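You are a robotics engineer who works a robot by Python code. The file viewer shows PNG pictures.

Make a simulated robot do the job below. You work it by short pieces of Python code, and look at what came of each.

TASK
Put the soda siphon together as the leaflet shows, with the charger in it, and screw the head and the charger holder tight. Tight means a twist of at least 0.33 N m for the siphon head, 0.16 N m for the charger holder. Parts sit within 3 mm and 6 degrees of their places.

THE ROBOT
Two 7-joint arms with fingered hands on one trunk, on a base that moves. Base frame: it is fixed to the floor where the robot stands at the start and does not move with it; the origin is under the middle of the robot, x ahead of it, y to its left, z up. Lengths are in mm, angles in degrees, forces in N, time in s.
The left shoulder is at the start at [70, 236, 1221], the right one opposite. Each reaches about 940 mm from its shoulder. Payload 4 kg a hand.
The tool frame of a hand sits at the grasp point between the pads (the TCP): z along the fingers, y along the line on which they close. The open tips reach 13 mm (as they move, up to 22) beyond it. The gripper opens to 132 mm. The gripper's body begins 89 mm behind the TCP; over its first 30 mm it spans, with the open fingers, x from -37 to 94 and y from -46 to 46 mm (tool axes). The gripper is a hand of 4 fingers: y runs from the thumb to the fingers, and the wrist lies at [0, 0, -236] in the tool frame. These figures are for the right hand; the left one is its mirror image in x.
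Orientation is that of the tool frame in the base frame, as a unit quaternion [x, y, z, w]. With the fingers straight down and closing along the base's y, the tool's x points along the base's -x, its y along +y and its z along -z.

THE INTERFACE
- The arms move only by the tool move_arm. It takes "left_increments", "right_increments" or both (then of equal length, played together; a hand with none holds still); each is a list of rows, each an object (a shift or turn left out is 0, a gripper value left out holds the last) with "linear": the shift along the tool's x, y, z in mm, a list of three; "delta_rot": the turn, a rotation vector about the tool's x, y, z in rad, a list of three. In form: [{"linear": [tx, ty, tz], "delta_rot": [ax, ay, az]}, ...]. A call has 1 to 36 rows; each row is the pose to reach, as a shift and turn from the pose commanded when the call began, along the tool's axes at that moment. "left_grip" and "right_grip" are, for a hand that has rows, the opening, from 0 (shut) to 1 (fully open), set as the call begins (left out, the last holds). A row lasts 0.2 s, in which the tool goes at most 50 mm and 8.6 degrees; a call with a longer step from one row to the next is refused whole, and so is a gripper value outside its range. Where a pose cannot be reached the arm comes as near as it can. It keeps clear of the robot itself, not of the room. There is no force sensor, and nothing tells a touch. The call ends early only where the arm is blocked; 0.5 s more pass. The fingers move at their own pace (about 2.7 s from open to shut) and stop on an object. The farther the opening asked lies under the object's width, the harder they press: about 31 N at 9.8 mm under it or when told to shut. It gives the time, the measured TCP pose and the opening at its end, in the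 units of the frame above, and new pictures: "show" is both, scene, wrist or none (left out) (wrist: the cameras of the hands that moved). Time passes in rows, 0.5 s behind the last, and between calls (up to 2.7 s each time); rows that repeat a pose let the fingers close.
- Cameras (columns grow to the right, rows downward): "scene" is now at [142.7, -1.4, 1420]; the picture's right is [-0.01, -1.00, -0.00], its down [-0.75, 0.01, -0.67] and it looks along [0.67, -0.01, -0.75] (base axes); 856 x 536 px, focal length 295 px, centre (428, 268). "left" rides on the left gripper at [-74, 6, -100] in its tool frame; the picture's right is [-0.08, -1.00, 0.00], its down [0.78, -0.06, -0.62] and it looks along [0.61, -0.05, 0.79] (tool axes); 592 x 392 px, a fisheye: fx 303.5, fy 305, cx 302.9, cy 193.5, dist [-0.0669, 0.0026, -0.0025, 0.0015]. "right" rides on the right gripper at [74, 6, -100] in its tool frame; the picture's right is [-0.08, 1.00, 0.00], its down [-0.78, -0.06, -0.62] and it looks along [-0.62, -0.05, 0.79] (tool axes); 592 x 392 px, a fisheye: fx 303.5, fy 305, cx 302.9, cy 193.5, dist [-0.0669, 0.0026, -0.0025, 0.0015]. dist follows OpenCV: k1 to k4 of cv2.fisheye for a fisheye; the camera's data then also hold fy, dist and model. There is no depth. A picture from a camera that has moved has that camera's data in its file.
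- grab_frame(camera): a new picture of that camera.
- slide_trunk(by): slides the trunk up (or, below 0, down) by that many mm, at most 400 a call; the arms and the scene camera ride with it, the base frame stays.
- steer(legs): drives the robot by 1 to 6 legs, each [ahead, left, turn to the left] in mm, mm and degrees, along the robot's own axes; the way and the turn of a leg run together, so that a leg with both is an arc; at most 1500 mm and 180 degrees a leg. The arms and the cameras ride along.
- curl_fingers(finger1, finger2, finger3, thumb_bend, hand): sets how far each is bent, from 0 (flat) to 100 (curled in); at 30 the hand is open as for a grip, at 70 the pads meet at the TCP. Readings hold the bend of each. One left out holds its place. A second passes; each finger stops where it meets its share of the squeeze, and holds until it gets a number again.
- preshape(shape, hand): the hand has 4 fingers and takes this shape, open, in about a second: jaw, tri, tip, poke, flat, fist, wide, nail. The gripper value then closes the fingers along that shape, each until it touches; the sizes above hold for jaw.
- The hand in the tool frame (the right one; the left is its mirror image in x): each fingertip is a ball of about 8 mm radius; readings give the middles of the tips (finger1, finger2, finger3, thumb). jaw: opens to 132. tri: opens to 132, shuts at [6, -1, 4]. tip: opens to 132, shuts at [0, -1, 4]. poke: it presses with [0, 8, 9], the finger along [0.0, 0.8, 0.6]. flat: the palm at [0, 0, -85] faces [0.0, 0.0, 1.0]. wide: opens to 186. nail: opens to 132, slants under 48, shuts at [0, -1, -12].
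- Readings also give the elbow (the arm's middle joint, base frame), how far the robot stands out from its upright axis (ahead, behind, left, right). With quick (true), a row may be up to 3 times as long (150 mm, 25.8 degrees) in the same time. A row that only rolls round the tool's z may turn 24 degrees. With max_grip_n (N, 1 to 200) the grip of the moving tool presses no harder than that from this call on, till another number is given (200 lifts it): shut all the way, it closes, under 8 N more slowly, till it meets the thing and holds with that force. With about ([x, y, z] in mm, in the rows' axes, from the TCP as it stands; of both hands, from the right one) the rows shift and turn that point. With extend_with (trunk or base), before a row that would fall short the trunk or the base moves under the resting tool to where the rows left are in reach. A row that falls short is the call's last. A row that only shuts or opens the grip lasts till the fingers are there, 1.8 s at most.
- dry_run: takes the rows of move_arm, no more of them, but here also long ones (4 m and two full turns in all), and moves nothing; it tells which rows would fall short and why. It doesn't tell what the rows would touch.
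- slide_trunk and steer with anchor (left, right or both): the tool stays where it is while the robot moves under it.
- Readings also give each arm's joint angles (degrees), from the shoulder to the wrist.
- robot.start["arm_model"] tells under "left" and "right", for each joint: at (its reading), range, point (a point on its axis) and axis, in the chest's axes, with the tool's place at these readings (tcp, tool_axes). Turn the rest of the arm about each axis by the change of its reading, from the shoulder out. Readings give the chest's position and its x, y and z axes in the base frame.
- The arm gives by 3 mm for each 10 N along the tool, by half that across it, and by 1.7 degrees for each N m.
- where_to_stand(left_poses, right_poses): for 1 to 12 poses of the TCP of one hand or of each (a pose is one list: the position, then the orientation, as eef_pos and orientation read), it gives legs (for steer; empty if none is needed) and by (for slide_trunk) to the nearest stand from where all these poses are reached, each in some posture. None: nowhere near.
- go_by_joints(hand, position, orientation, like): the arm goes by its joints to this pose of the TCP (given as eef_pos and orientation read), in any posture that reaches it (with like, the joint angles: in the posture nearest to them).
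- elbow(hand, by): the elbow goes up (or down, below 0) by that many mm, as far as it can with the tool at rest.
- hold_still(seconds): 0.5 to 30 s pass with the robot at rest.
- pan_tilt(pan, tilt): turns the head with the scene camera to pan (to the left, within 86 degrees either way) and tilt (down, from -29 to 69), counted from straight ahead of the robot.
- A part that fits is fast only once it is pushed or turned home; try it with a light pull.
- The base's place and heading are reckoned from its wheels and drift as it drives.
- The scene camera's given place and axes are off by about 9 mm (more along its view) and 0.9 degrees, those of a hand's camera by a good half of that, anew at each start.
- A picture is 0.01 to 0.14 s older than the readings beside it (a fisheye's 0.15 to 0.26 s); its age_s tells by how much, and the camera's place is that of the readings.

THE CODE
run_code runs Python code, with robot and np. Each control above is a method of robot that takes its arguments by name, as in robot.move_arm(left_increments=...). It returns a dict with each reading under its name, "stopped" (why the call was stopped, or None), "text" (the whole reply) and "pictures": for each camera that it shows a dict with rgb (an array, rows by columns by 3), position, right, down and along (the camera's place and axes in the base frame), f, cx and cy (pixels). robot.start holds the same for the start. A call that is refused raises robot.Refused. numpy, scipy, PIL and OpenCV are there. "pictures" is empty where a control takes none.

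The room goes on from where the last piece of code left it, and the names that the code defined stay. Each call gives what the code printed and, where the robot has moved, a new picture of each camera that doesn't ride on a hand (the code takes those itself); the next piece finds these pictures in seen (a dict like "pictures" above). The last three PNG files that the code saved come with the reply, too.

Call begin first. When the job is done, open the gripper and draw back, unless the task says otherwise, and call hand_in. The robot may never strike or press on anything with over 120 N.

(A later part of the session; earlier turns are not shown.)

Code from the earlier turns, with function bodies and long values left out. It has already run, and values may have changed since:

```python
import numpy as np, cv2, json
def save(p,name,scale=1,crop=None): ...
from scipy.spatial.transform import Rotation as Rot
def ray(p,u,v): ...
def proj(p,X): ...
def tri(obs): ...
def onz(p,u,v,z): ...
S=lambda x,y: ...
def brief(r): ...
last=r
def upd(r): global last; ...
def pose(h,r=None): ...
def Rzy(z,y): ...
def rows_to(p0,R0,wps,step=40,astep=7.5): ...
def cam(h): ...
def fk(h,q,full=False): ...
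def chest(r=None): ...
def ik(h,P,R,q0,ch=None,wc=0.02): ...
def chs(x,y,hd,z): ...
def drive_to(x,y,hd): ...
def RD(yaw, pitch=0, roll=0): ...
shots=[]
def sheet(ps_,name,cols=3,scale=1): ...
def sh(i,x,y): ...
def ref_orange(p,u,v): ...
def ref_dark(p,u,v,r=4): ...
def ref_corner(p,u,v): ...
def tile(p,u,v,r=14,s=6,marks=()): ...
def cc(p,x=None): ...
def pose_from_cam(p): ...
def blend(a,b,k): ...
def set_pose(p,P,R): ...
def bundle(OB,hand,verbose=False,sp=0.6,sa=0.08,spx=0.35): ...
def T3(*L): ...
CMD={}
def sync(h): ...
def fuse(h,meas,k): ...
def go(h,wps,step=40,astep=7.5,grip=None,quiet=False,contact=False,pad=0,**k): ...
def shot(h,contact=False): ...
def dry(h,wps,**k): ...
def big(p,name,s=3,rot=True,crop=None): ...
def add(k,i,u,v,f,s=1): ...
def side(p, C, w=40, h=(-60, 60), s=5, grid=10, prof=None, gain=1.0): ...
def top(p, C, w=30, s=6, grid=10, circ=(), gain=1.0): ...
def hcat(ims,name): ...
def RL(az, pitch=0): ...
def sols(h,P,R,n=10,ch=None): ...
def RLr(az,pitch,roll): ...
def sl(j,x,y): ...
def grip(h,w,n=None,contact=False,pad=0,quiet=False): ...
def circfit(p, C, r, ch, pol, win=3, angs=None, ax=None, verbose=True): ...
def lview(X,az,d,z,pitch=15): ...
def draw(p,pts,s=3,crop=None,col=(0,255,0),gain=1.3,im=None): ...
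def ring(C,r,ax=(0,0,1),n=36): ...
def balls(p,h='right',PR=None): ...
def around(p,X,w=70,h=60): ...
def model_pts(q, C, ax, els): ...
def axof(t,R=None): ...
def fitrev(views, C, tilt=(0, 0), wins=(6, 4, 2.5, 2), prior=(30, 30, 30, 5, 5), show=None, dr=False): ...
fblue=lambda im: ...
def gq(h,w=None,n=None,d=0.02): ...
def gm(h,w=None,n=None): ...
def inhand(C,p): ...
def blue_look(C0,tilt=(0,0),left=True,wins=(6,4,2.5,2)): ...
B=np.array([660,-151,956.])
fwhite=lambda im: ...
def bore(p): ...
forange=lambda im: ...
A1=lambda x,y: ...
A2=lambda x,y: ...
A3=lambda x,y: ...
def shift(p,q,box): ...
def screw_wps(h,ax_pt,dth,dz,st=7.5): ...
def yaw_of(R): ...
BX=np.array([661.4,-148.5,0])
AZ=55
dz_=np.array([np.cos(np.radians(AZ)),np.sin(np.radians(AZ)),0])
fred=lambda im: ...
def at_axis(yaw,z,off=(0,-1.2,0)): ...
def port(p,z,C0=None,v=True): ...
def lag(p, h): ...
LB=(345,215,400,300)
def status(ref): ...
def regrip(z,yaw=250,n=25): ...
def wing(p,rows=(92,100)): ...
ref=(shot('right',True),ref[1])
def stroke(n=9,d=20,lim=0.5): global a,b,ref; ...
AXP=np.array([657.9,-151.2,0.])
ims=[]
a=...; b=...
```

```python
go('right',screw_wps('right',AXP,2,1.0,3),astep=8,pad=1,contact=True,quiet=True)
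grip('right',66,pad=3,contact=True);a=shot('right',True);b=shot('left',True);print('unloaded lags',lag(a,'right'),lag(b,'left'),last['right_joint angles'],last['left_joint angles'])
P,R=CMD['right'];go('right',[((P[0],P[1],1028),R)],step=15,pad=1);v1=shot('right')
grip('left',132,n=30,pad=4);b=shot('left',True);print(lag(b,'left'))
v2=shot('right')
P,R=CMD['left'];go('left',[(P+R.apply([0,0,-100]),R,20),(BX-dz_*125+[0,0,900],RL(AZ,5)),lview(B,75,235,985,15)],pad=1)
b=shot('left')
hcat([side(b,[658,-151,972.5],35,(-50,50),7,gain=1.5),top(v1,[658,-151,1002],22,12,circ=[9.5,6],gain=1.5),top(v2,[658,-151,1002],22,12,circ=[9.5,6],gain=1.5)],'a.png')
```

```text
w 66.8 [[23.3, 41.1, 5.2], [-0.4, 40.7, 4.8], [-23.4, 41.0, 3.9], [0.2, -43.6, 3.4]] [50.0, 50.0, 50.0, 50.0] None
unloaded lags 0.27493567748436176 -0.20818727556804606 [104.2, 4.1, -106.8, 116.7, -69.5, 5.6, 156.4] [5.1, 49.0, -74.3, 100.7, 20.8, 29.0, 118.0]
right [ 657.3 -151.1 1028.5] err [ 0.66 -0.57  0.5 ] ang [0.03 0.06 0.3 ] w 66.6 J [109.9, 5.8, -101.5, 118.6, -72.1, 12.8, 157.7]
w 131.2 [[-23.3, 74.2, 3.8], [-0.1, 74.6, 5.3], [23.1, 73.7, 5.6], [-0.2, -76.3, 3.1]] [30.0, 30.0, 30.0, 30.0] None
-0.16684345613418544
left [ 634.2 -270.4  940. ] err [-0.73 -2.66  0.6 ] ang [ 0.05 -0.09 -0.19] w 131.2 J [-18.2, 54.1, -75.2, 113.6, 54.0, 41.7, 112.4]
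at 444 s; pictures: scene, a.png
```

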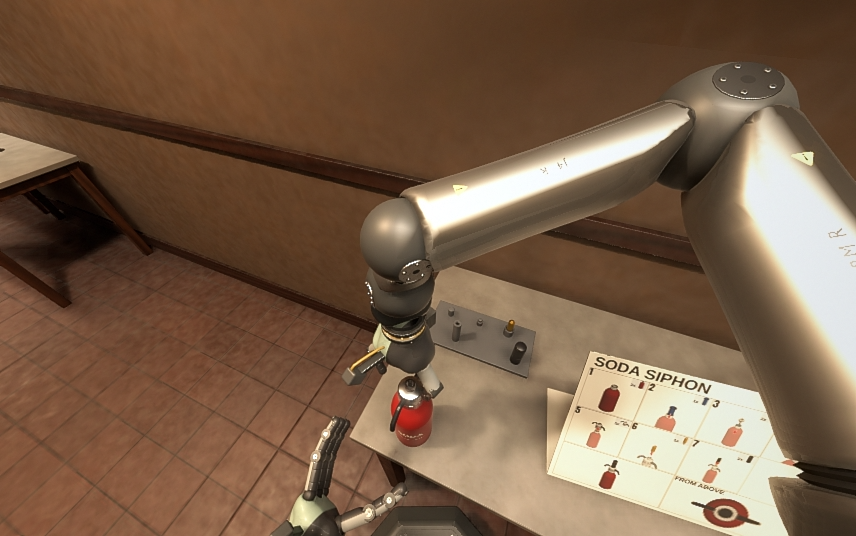

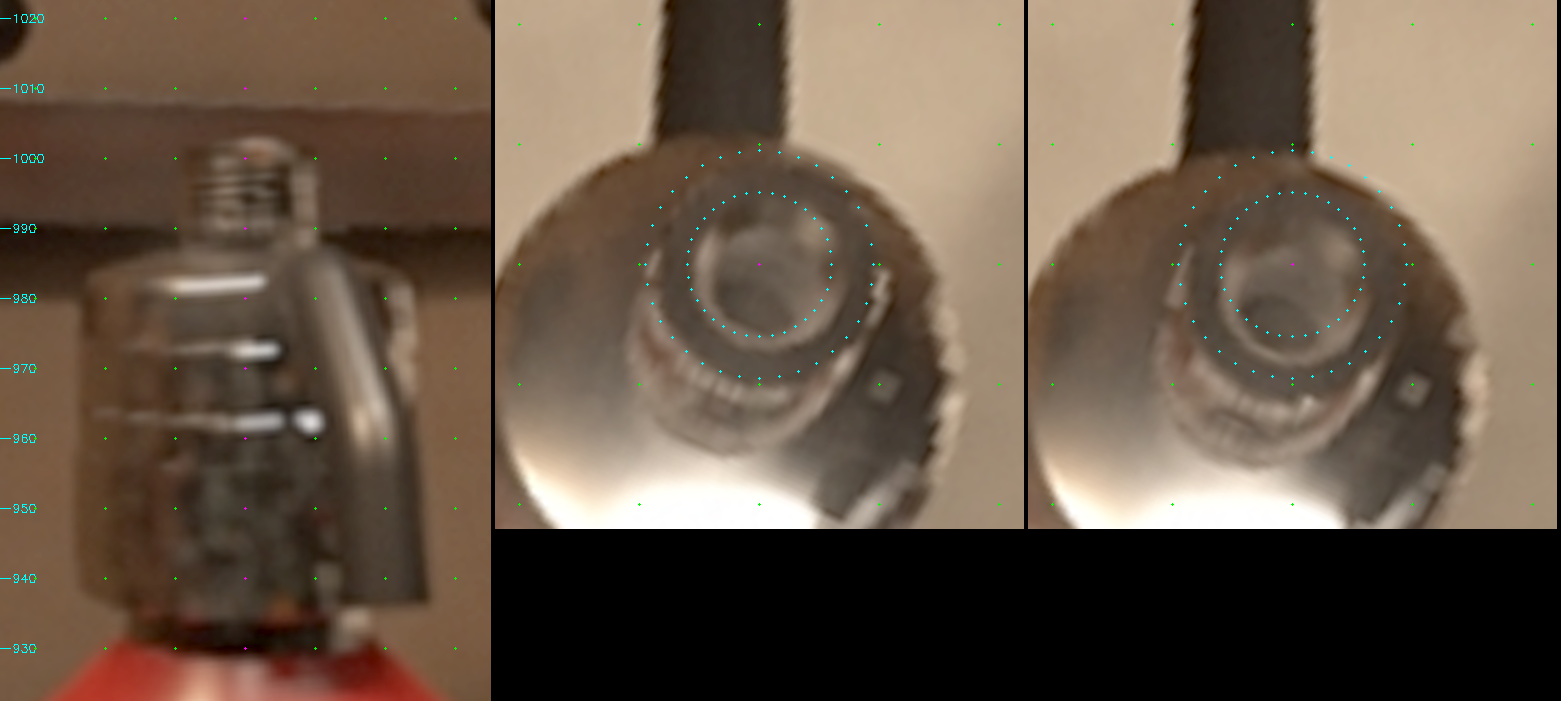

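```python
L=[p for p in shots[-14:] if p['hand']=='left']
for p in L: print(p['id'],p['P'])
def cam_turn(p,q,boxes=((450,10,505,110),(520,105,570,150),(75,85,150,130))):
    # turn about world z of the camera from picture p to q, from far features
    out=[]
    for bx in boxes:
        s=shift(p,q,bx);u,v=(bx[0]+bx[2])/2,(bx[1]+bx[3])/2;d0=ray(p,u,v)[1];d1=ray(p,u+s[0],v+s[1])[1]
        out.append((round(-float(np.degrees(np.arctan2(d1[1],d1[0])-np.arctan2(d0[1],d0[0]))),2),round(s[2],2)))
    return out
unl=L[-3]
for p in L[:-3]: print(p['id'],cam_turn(unl,p))
```

```text
244 [ 660.94 -147.83  838.99]
246 [ 660.98 -147.89  839.13]
248 [ 660.67 -147.27  839.54]
250 [ 660.88 -147.2   839.17]
252 [ 661.11 -147.47  838.87]
254 [ 660.07 -147.38  838.73]
256 [ 634.74 -268.48  939.36]
244 [(-0.31, np.float64(0.99)), (-0.42, np.float64(1.0)), (-0.3, np.float64(1.0))]
246 [(-0.39, np.float64(0.99)), (-0.51, np.float64(1.0)), (-0.43, np.float64(1.0))]
248 [(-0.52, np.float64(0.99)), (-0.6, np.float64(1.0)), (-0.53, np.float64(1.0))]
250 [(-0.65, np.float64(0.99)), (-0.74, np.float64(1.0)), (-0.64, np.float64(1.0))]
at 444 s; pictures: none, as the robot has not moved
```

```python
PT0=np.array([658.2,-152,1001.])
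go('left',[lview(PT0,75,235,1035,15)],pad=1)
CH=np.array([797.8,182.3,835.])
go('right',[((700,-60,1050),RD(150)),((780,150,1000),RD(230))],grip=40/132,quiet=True)
go('right',[((CH[0],CH[1],930),RD(290))],pad=1);c1=shot('right')
go('right',[((CH[0],CH[1],862),RD(290))],step=20,pad=1);c2=shot('right')
fgold=lambda im:100*(im[...,0]*.5+im[...,1]*.5-im[...,2])/(im.sum(2)/1.5+20)
hcat([draw(p,np.vstack([ring(CH-[0,0,10],8.75),ring(CH,1.5,n=8),ring([CH[0],CH[1],795],13.8)]),7,around(p,CH-[0,0,20],45,55),gain=1.5) for p in(c1,c2)],'a.png')
```

```text
left [ 632.3 -269.1  990.2] err [-0.83 -0.36  0.8 ] ang [ 0.05 -0.09 -0.19] w 131.2 J [-18.8, 60.2, -75.8, 124.3, 52.4, 38.4, 107.7]
right [797.1 182.6 930.5] err [-0.7  0.3  0.5] ang [-0.2  -0.28  0.04] w 39.8 J [102.7, 28.9, -125.3, 81.3, -62.9, 15.2, -122.5]
right [797.6 182.7 860.7] err [-0.2  0.4 -1.3] ang [-0.36 -0.31 -0.05] w 39.8 J [95.1, 26.7, -126.7, 75.8, -57.6, 12.4, -123.7]
at 454 s; pictures: scene, a.png
```

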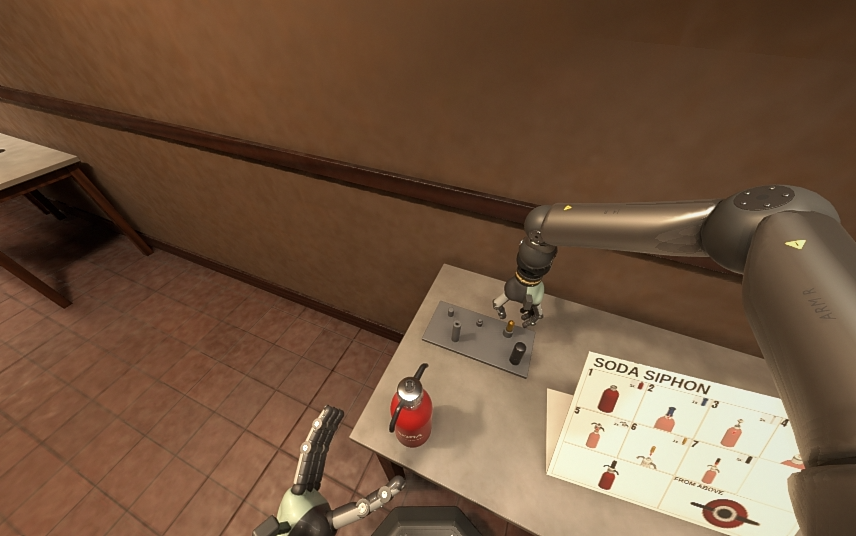

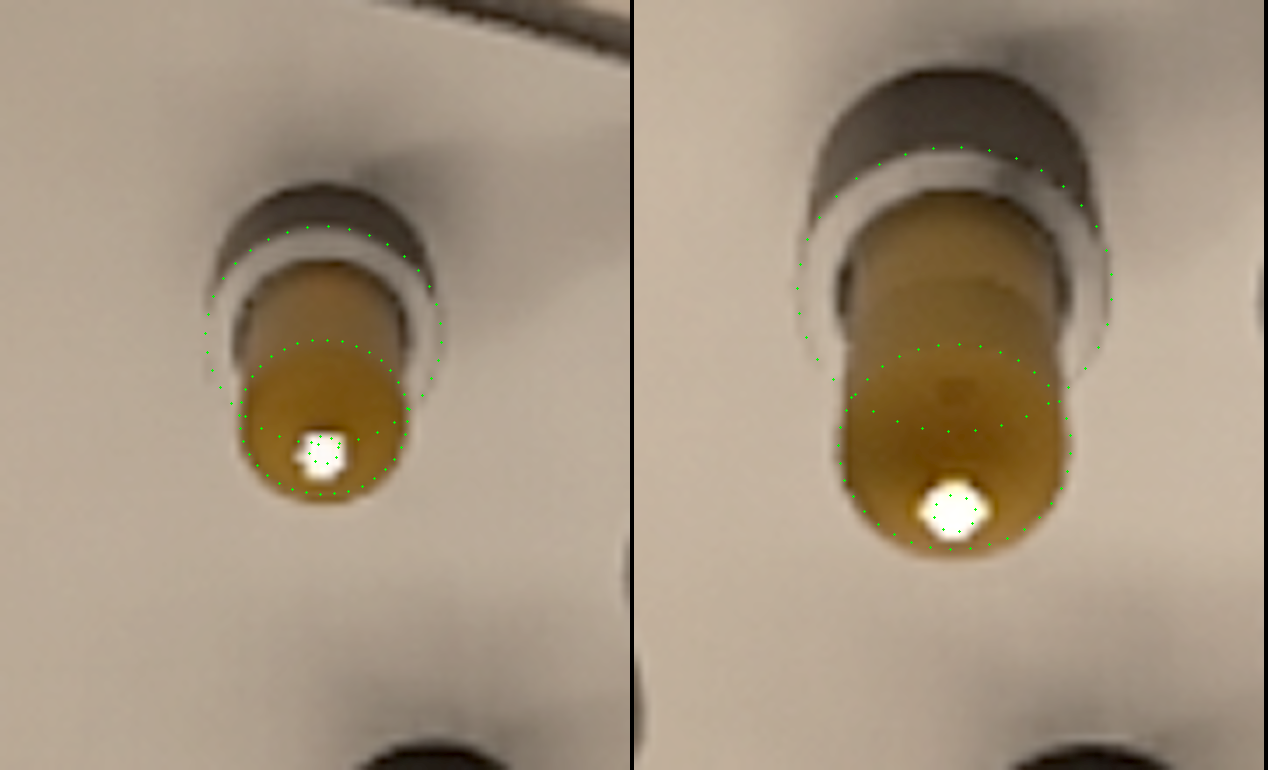

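```python
CH=np.array([797.7,182.2,835.]);R=RD(290);tg=CH+R.apply([0,1.0,0])
go('right',[((tg[0],tg[1],821.5),R)],step=12,pad=1);c3=shot('right')
def apex(p):
    g=p['rgb'].astype(float).min(2);c=g[150:260,260:340];w=np.clip(c-c.max()*0.8,0,None);yy,xx=np.mgrid[150:260,260:340];return np.array([(w*xx).sum(),(w*yy).sum()])/w.sum()
i1=draw(c3,np.vstack([ring(CH-[0,0,10],8.75),ring(CH,1.5,n=8),balls(c3)]),3,(200,70,400,270),gain=1.5)
grip('right',0,n=5,pad=5);c4=shot('right')
go('right',[(CMD['right'][0]+[0,0,8],None)],step=4,pad=2);c5=shot('right');print(last['right_fingertips'])
hcat([i1]+[draw(p,[],3,(200,70,400,270),gain=1.5) for p in(c4,c5)],'a.png')
```

```text
right [799.5 182.8 821.1] err [ 0.86  0.26 -0.4 ] ang [0.04 0.25 0.04] w 39.8 J [90.6, 25.7, -127.4, 72.3, -53.9, 11.1, -124.8]
w 10.6 [[22.9, 5.0, 4.5], [0.2, 13.6, 6.4], [-23.9, 6.9, 4.5], [0.4, -16.8, 3.0]] [72.0, 66.0, 71.0, 65.0] None
right [798.2 181.9 830.8] err [-0.38 -0.2   1.4 ] ang [0.   0.3  0.08] w 10.7 J [91.5, 26.1, -127.1, 73.3, -54.6, 11.2, -124.6]
[[22.9, 5.0, 4.5], [0.2, 13.6, 6.4], [-23.9, 6.9, 4.5], [0.4, -16.8, 3.0]]
at 458 s; pictures: scene, a.png
```

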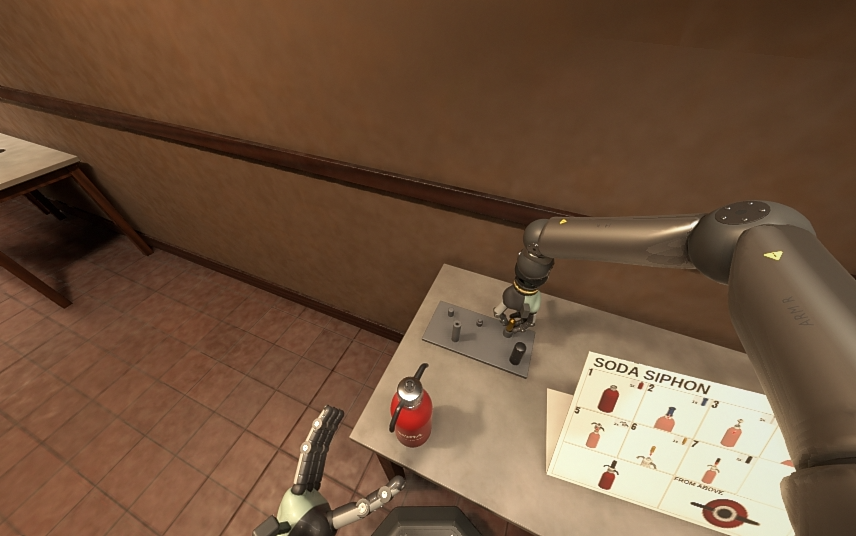

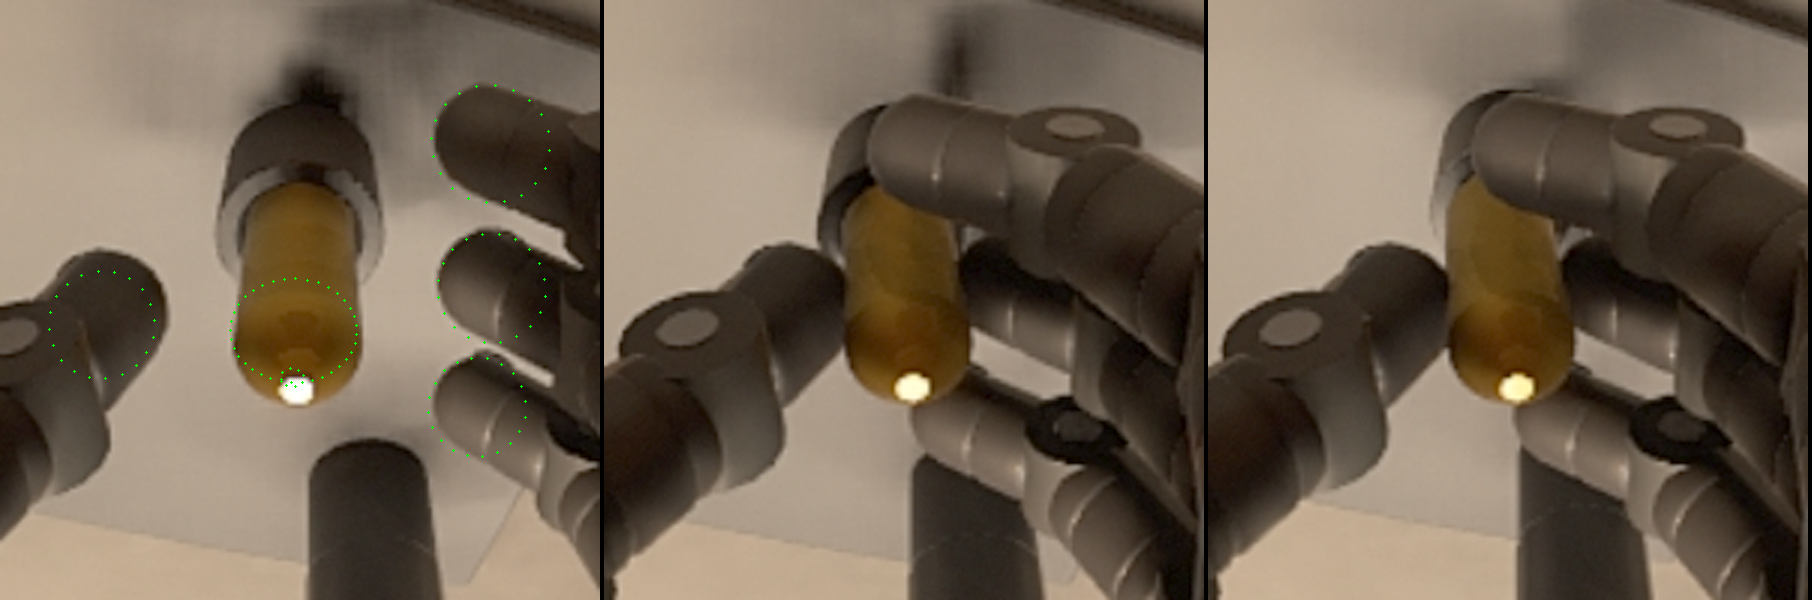

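```python
print(apex(c5));upd(robot.hold_still(seconds=3));c6=shot('right');print(apex(c6))
assert np.abs(apex(c6)-apex(c5)).max()<2
P,R=CMD['right']
go('right',[(P+[0,0,40],R,8),(P+[-10,0,100],R,25)],pad=1);c7=shot('right');print(apex(c7))
go('right',[((770,150,1090),R),((PT0[0],PT0[1],1090),R),((PT0[0],PT0[1],1066),R,10)],step=25,pad=2)
a=shot('right');b=shot('left');print(apex(a))
hcat([draw(a,[],3,(200,40,400,270),gain=1.5),side(b,PT0,40,(-25,85),7,gain=1.5)],'a.png')
```

```text
[300.53 199.3 ]
[299.86 199.64]
right [787.9 183.  929. ] err [-0.43  0.7  -0.78] ang [-0.07  0.13  0.07] w 10.7 J [101.8, 28.3, -123.9, 80.3, -63.2, 14.9, -122.6]
[299.84 199.59]
right [ 655.6 -152.4 1065.3] err [-2.6 -0.4 -0.7] ang [-0.07  0.13  0.07] w 10.7 J [117.5, 6.4, -101.7, 119.8, -68.6, 19.2, -60.7]
[338.13 225.84]
at 469 s; pictures: scene, a.png
```

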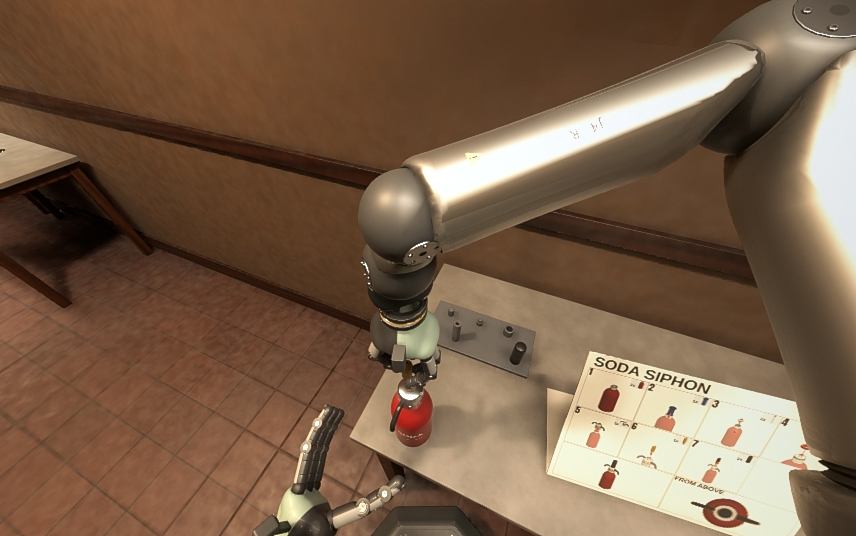

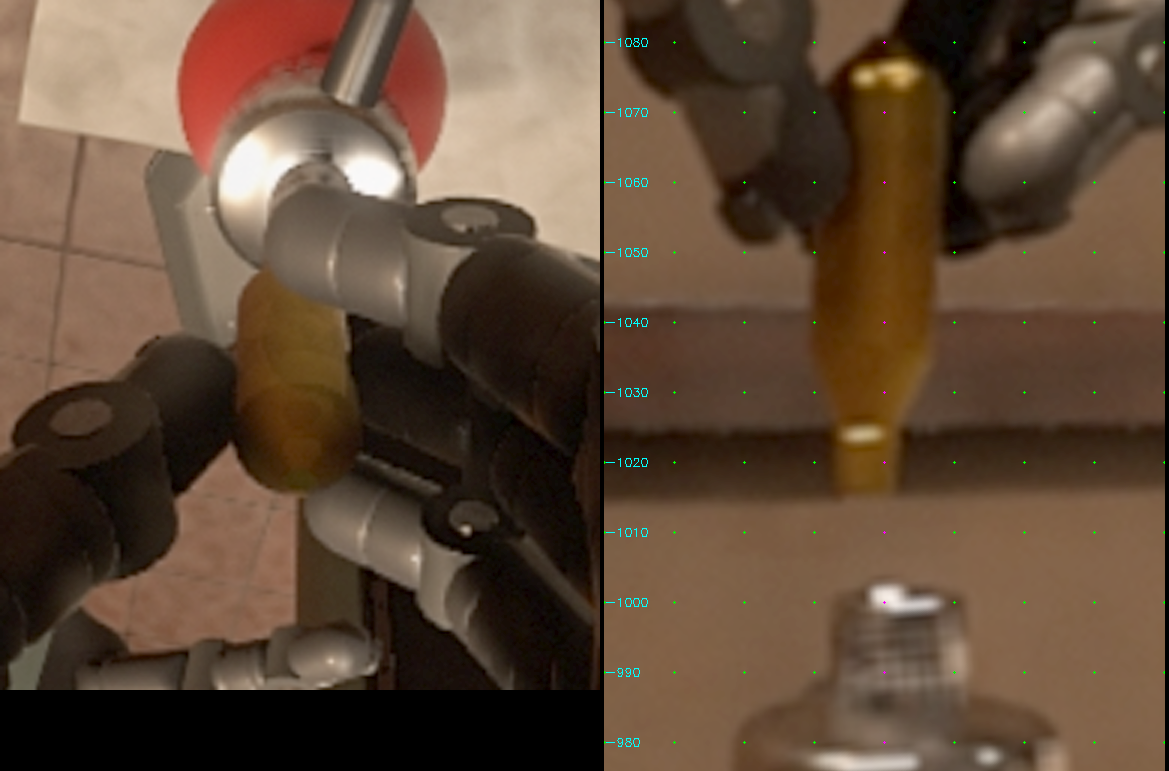

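```python
b75=b
wp=[lview(PT0,az,235,1035,15) for az in(60,45,30,15,5)]
go('left',wp,pad=1);b=shot('left');b5=b
ELc=[('side',21,33,8.75),('side',1,9,4.5),('ring',0,4.5,'near')]
C,ax=fitrev([(b75,ELc,fgold,2),(b5,ELc,fgold,2)],[656,-152,1015],(3,1),show='b.png')
hcat([side(b75,PT0,35,(-25,85),7,gain=1.5),side(b5,PT0,35,(-25,85),7,gain=1.5)],'a.png')
```

```text
left [ 540.2 -169.1  989.9] err [ 0.28 -0.73  0.5 ] ang [ 0.15 -0.04  0.09] w 131.2 J [49.1, 55.8, -89.5, 84.9, -18.4, 85.5, 123.9]
fit C [ 653.53 -154.22 1015.95] tilt [4.87 0.81] dr -0.0 n [45, 44] mad px 0.53
at 471 s; pictures: scene, b.png, a.png
```

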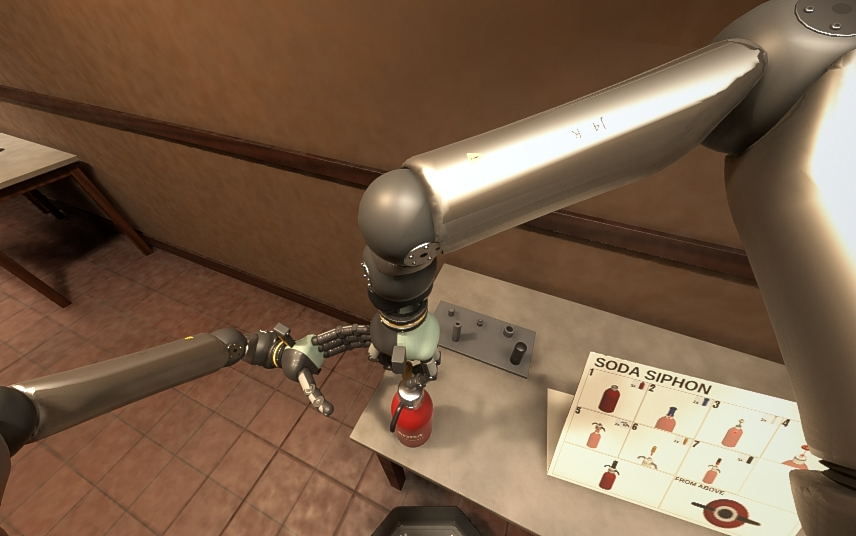

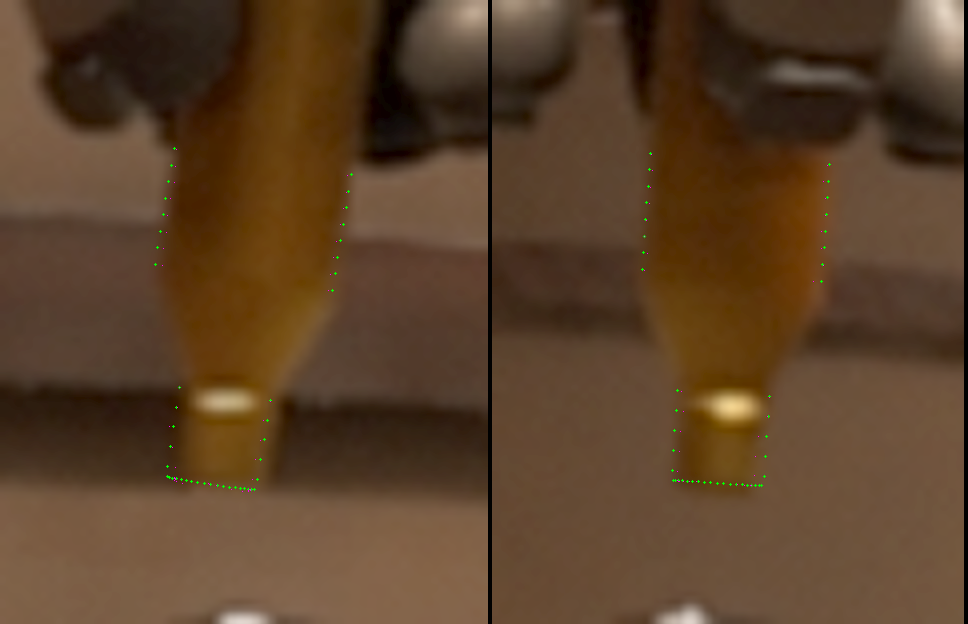

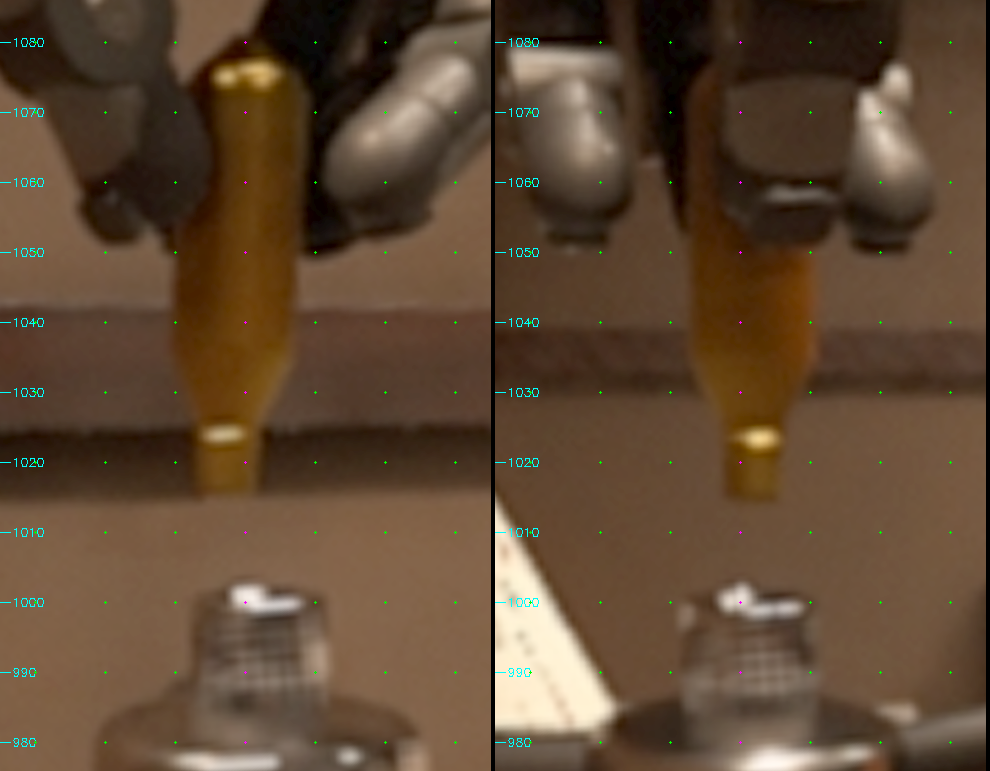

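```python
P,R=CMD['right'];piv=P+[-2.8,-0.2,-50.5];Q=Rot.from_rotvec(np.radians(3.2)*np.array([0.087,-0.996,0]))
P2=piv+Q.apply(P-piv)+[5.1,0.45,0]
go('right',[(P2,Q*R),(P2+[0,0,-10],Q*R)],step=4,pad=2)
b5=shot('left');go('left',wp[::-1][1:]+[lview(PT0,75,235,1035,15)],pad=1);b75=shot('left')
hcat([side(b75,PT0,30,(-20,75),9,gain=1.6),side(b5,PT0,30,(-20,75),9,gain=1.6)],'a.png')
```

```text
right [ 660.4 -151.7 1056. ] err [0.63 0.38 0.12] ang [-0.02  0.14 -0.  ] w 10.7 J [117.7, 3.9, -103.4, 118.0, -69.1, 20.9, -61.0]
left [ 634.4 -267.4  989.3] err [ 1.27  1.34 -0.1 ] ang [-0.06 -0.12  0.14] w 131.2 J [-21.8, 59.2, -71.8, 124.3, 49.9, 38.4, 106.9]
at 476 s; pictures: scene, a.png
```

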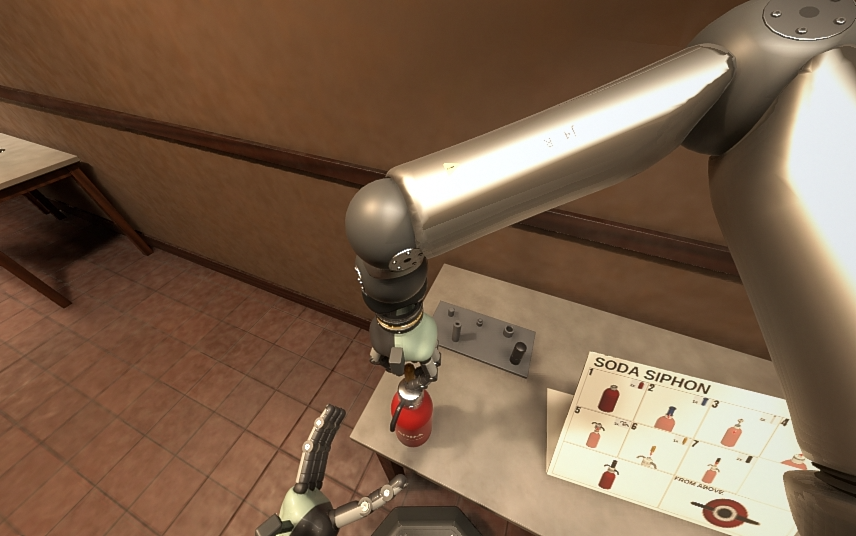

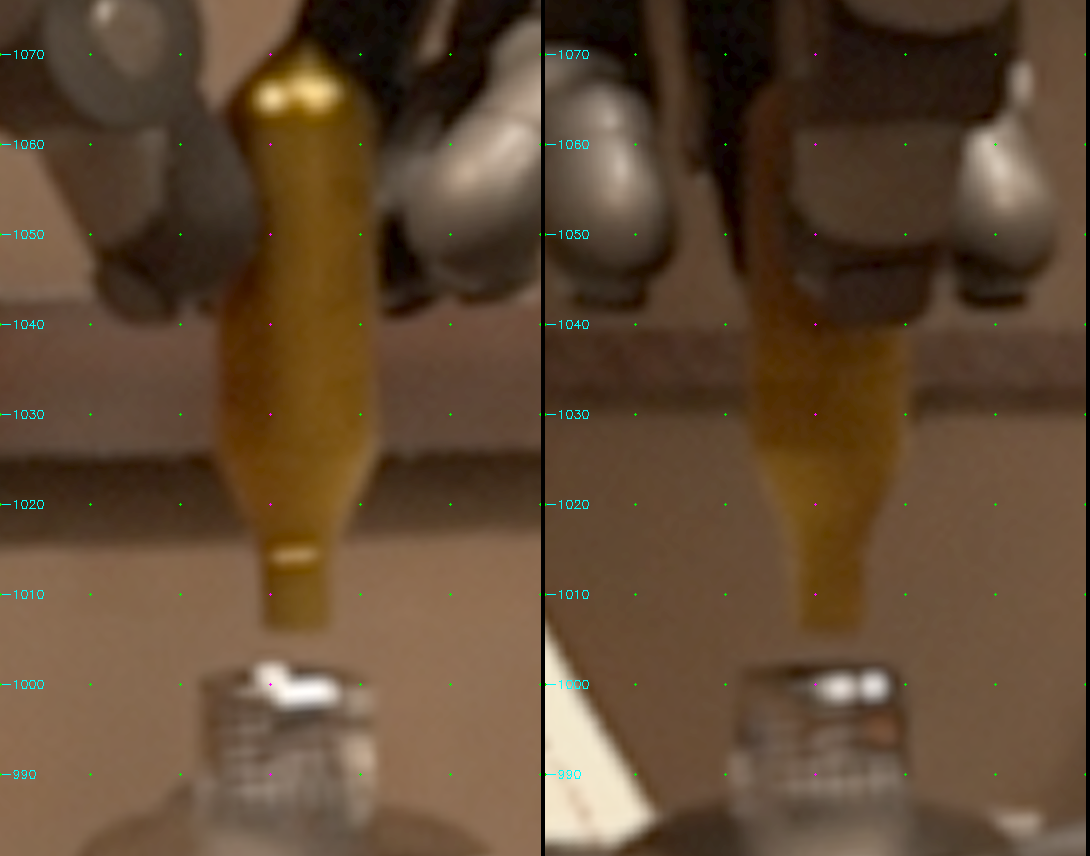

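```python
P,R=CMD['right'];P=P+[-0.7,0.9,0]
go('right',[(P,R)],pad=1);b0=shot('left');a0=shot('right')
u,v=proj(cc(b0),[660.5,-152,1026]);u,v=int(u),int(v);ims=[]
bp=b0;z=1026;dzp=0
def zfit(b,z0):
    C,ax=fitrev([(b,[('side',21,33,8.75)],fgold,2)],[660.5,-152,z0],prior=(3,3,.01,5,5));return C
for dz in(-9,-13,-16,-18):
    go('right',[(P+[0,0,dz],R)],step=2,pad=1,contact=True);b=shot('left');a=shot('right',True)
    s=shift(a0,a,(275,165,325,208));print(dz,a['P'],'in hand',s)
    ims.append(side(b,PT0,22,(-15,75),9,gain=1.6))
    if abs(s[1])>1.5 or a['P'][2]-CMD['right'][0][2]>1.8: break
hcat(ims,'a.png')
```

```text
right [ 659.8 -149.5 1056. ] err [0.63 1.62 0.1 ] ang [-0.02  0.12 -0.  ] w 10.7 J [117.6, 3.9, -103.7, 117.5, -69.1, 21.0, -61.6]
right [ 659.5 -149.1 1046.3] err [ 0.33  2.02 -0.6 ] ang [-0.02  0.12 -0.  ] w 10.8 J [116.6, 3.7, -104.5, 117.6, -68.7, 19.6, -61.5]
-9 [ 659.83 -150.53 1046.48] in hand [ 0.4  -0.2   0.99]
right [ 659.  -150.  1041.5] err [-0.17  1.12 -1.4 ] ang [-0.02  0.12 -0.  ] w 10.8 J [116.2, 3.4, -104.9, 117.4, -68.5, 19.1, -61.5]
-13 [ 659.08 -150.63 1041.36] in hand [ 0.2  -0.2   0.99]
right [ 659.4 -150.6 1040.7] err [0.23 0.52 0.8 ] ang [-0.02  0.12 -0.  ] w 10.8 J [115.9, 3.3, -105.1, 117.3, -68.4, 18.8, -61.5]
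-16 [ 658.46 -151.02 1040.36] in hand [0.   0.   0.99]
right [ 658.3 -150.3 1037.1] err [-0.87  0.82 -0.8 ] ang [-0.02  0.12 -0.  ] w 11.4 J [115.7, 3.2, -105.3, 117.3, -68.3, 18.5, -61.6]
-18 [ 658.32 -151.04 1037.83] in hand [-0.4   1.6   0.97]
at 480 s; pictures: scene, a.png
```

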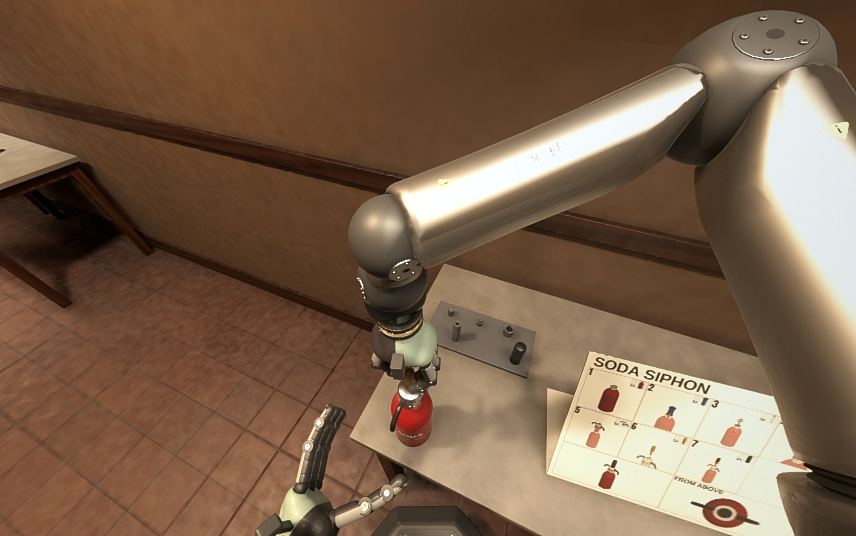

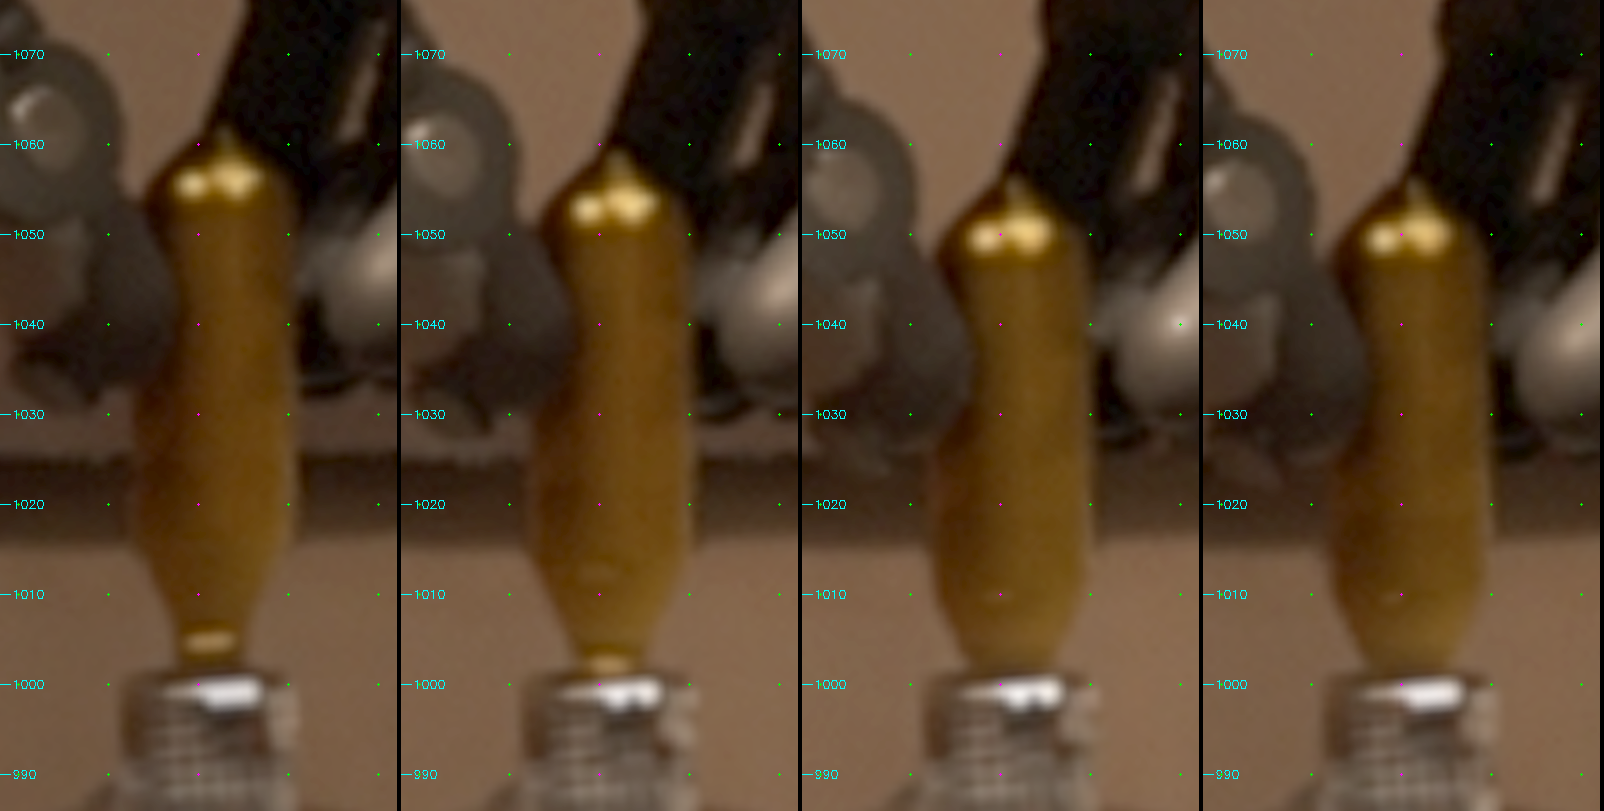

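```python
P,R=CMD['right'];go('right',[(P+[0,0,0.8],R)],pad=1,contact=True)
grip('right',44,pad=4)
b=shot('left');i1=side(b,PT0,25,(-15,75),8,gain=1.6)
go('right',[(P+[0,0,55],R)],step=10,pad=1)
b75=shot('left');a=shot('right')
hcat([i1,side(b75,PT0,25,(-15,75),8,gain=1.6),draw(a,[],4,(230,60,370,240),gain=1.5)],'a.png')
```

```text
right [ 658.3 -150.3 1037.4] err [-0.87  0.82 -1.3 ] ang [ 0.   -0.04  0.16] w 11.1 J [115.8, 3.2, -105.2, 117.3, -68.4, 18.6, -61.6]
w 43.8 [[23.0, 30.3, 4.8], [-0.2, 29.6, 4.9], [-23.6, 30.2, 4.7], [-0.3, -31.3, 2.7]] [57.0, 57.0, 57.0, 57.0] None
right [ 659.5 -152.9 1092.2] err [ 0.33 -1.78 -0.7 ] ang [ 0.05  0.21 -0.09] w 43.8 J [122.7, 4.9, -101.8, 117.5, -69.0, 26.5, -61.7]
at 485 s; pictures: scene, a.png
```

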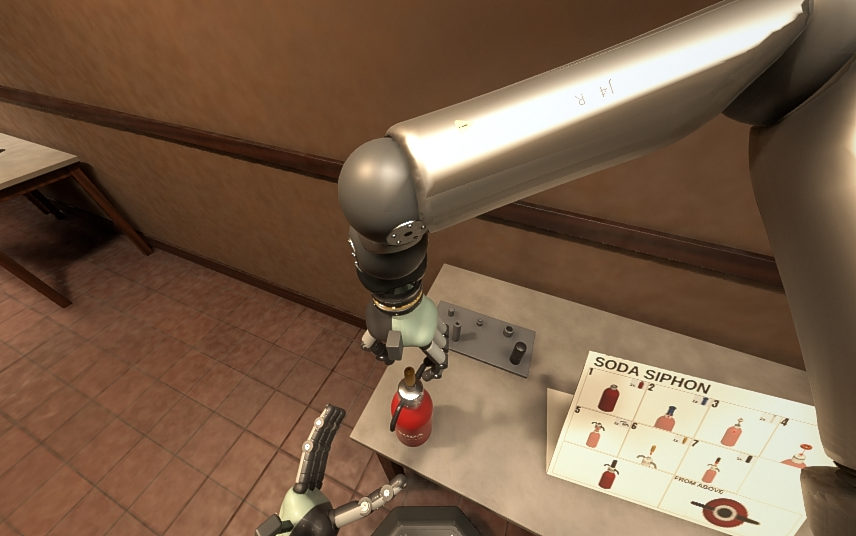

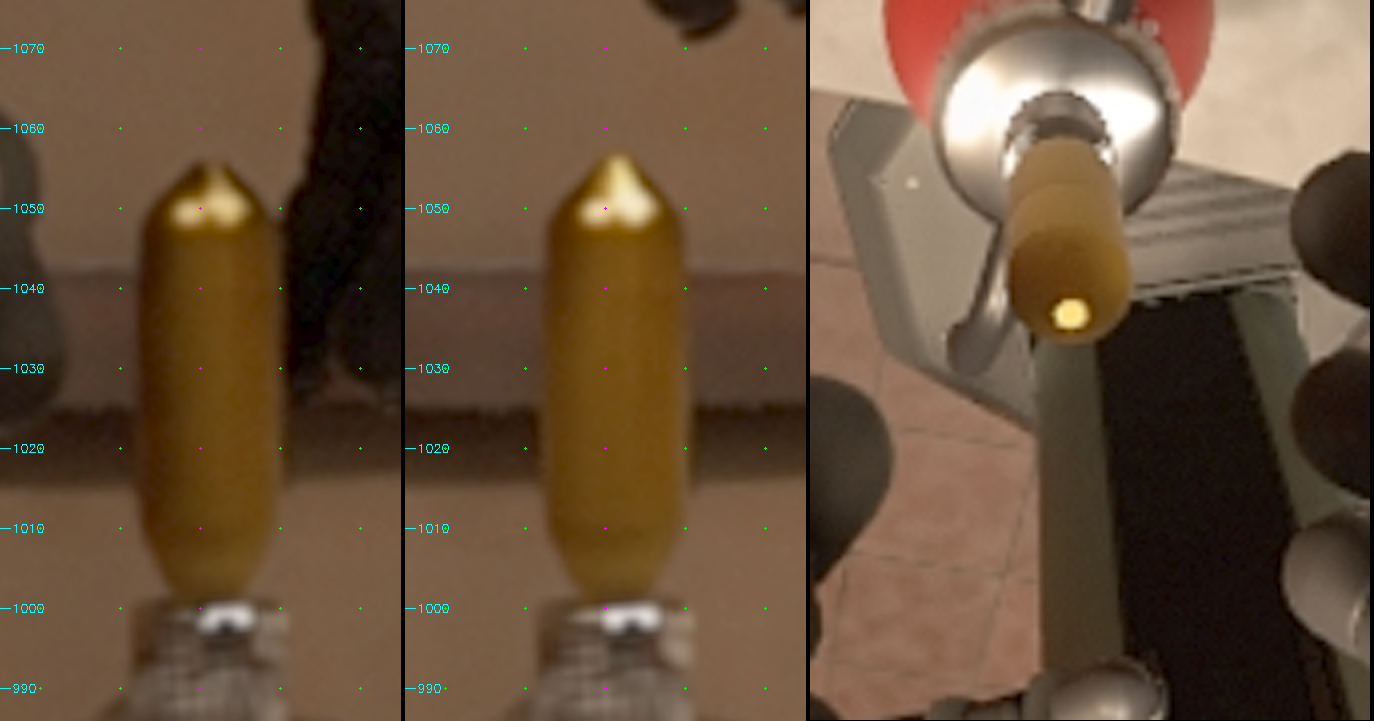

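```python
HO=np.array([835.6,107.1,843.])
P,R=CMD['right']
go('right',[(P+[0,0,20],R),((760,40,1090),RD(290)),((HO[0]-15,HO[1],1000),RD(290)),((HO[0],HO[1],940),RD(290))],step=30,pad=1,grip=48/132);c1=shot('right')
go('right',[((HO[0],HO[1],872),RD(290))],step=20,pad=1);c2=shot('right')
fdark=lambda im:-im.sum(2)/3
ELh=[('side',-70,-6,14),('ring',-73.5,14,'near'),('ring',-2,13.5,'far')]
C,ax=fitrev([(c1,ELh,fdark,3),(c2,ELh,fdark,3)],HO,prior=(5,5,5,.1,.1),dr=True,show='a.png')
```

```text
right [835.9 107.8 941.6] err [0.3 0.7 1.6] ang [ 0.31 -0.36 -0.3 ] w 47.4 J [108.8, 38.2, -127.0, 104.1, -62.6, 8.1, -111.6]
right [837.  107.3 872.2] err [1.4 0.2 0.2] ang [-0.09  0.07 -0.21] w 47.4 J [98.8, 37.9, -125.4, 99.1, -59.2, 2.4, -115.0]
fit C [834.03 106.93 843.21] tilt [ 0.06 -0.01] dr 0.86 n [122, 122] mad px 0.41
at 491 s; pictures: scene, a.png
```

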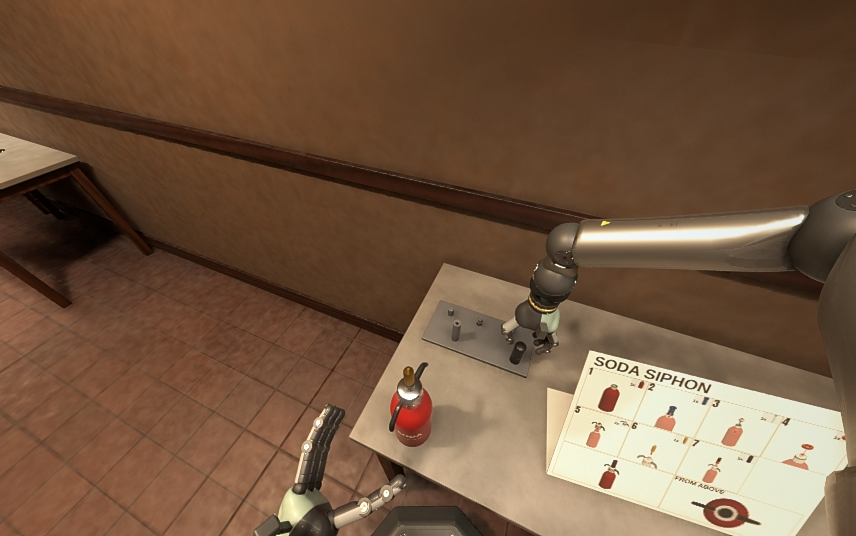

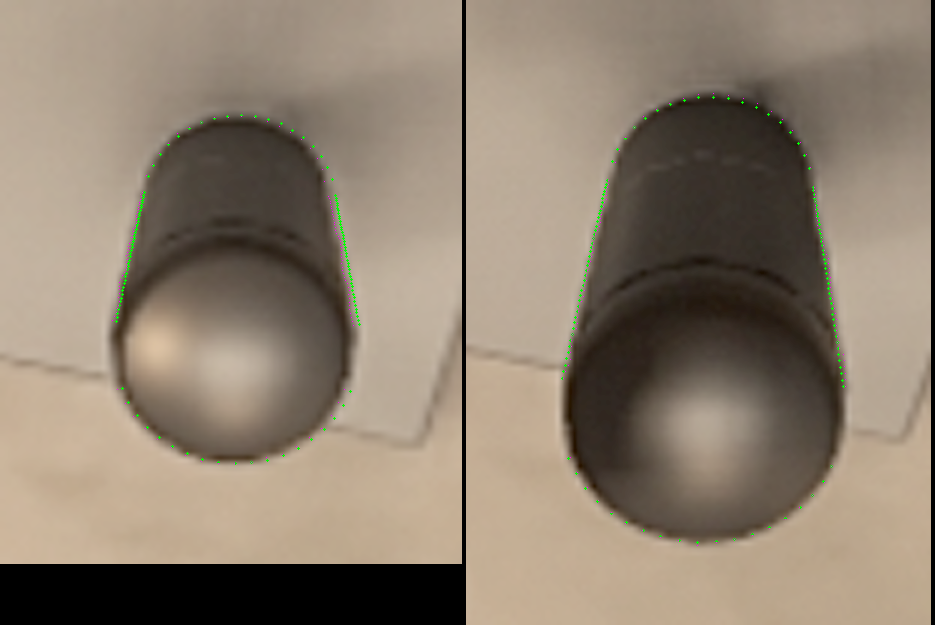

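```python
HO=np.array([834,106.9,843.2]);R=RD(290);tg=HO+R.apply([0,1.2,0])
go('right',[((tg[0],tg[1],865),R),((tg[0],tg[1],833),R)],step=12,pad=1);c3=shot('right')
ELh=[('side',-70,-6,14.8),('ring',-73.5,14.8,'near'),('ring',-2,14.3,'far')]
C,ax=fitrev([(c3,ELh,fdark,3)],HO,prior=(5,5,.1,.1,.1));print(inhand(C,c3))
assert np.linalg.norm(inhand(C,c3)[:2]-[0,-1.2])<1.7
grip('right',0,n=10,pad=5);c4=shot('right')
go('right',[(CMD['right'][0]+[0,0,12],None)],step=4,pad=2);c5=shot('right');print(last['right_fingertips'])
hcat([draw(p,[],3,(200,50,400,270),gain=1.5) for p in(c3,c4,c5)],'a.png')
```

```text
right [835.8 108.1 832.6] err [ 0.67  0.79 -0.4 ] ang [-0.09  0.07 -0.21] w 47.4 J [93.9, 35.9, -126.2, 94.9, -55.8, 0.5, -116.6]
fit C [835.24 107.72 844.35] tilt [ 0.02 -0.02] dr -0.0 n [122] mad px 0.21
[  0.25  -0.06 -11.81]
w 13.6 [[23.2, 3.0, 3.8], [0.4, 22.6, 5.9], [-22.6, 1.3, 4.1], [0.8, -18.3, 3.1]] [72.0, 61.0, 73.0, 64.0] None
right [834.1 109.1 843.1] err [-1.1   1.89 -1.51] ang [-0.02  0.03 -0.12] w 12.8 J [95.2, 36.3, -125.7, 95.9, -57.0, 1.0, -116.2]
[[22.4, -0.5, 2.8], [0.4, 22.6, 5.9], [-23.4, -0.5, 2.9], [0.7, -16.6, 1.6]]
at 496 s; pictures: scene, a.png
```

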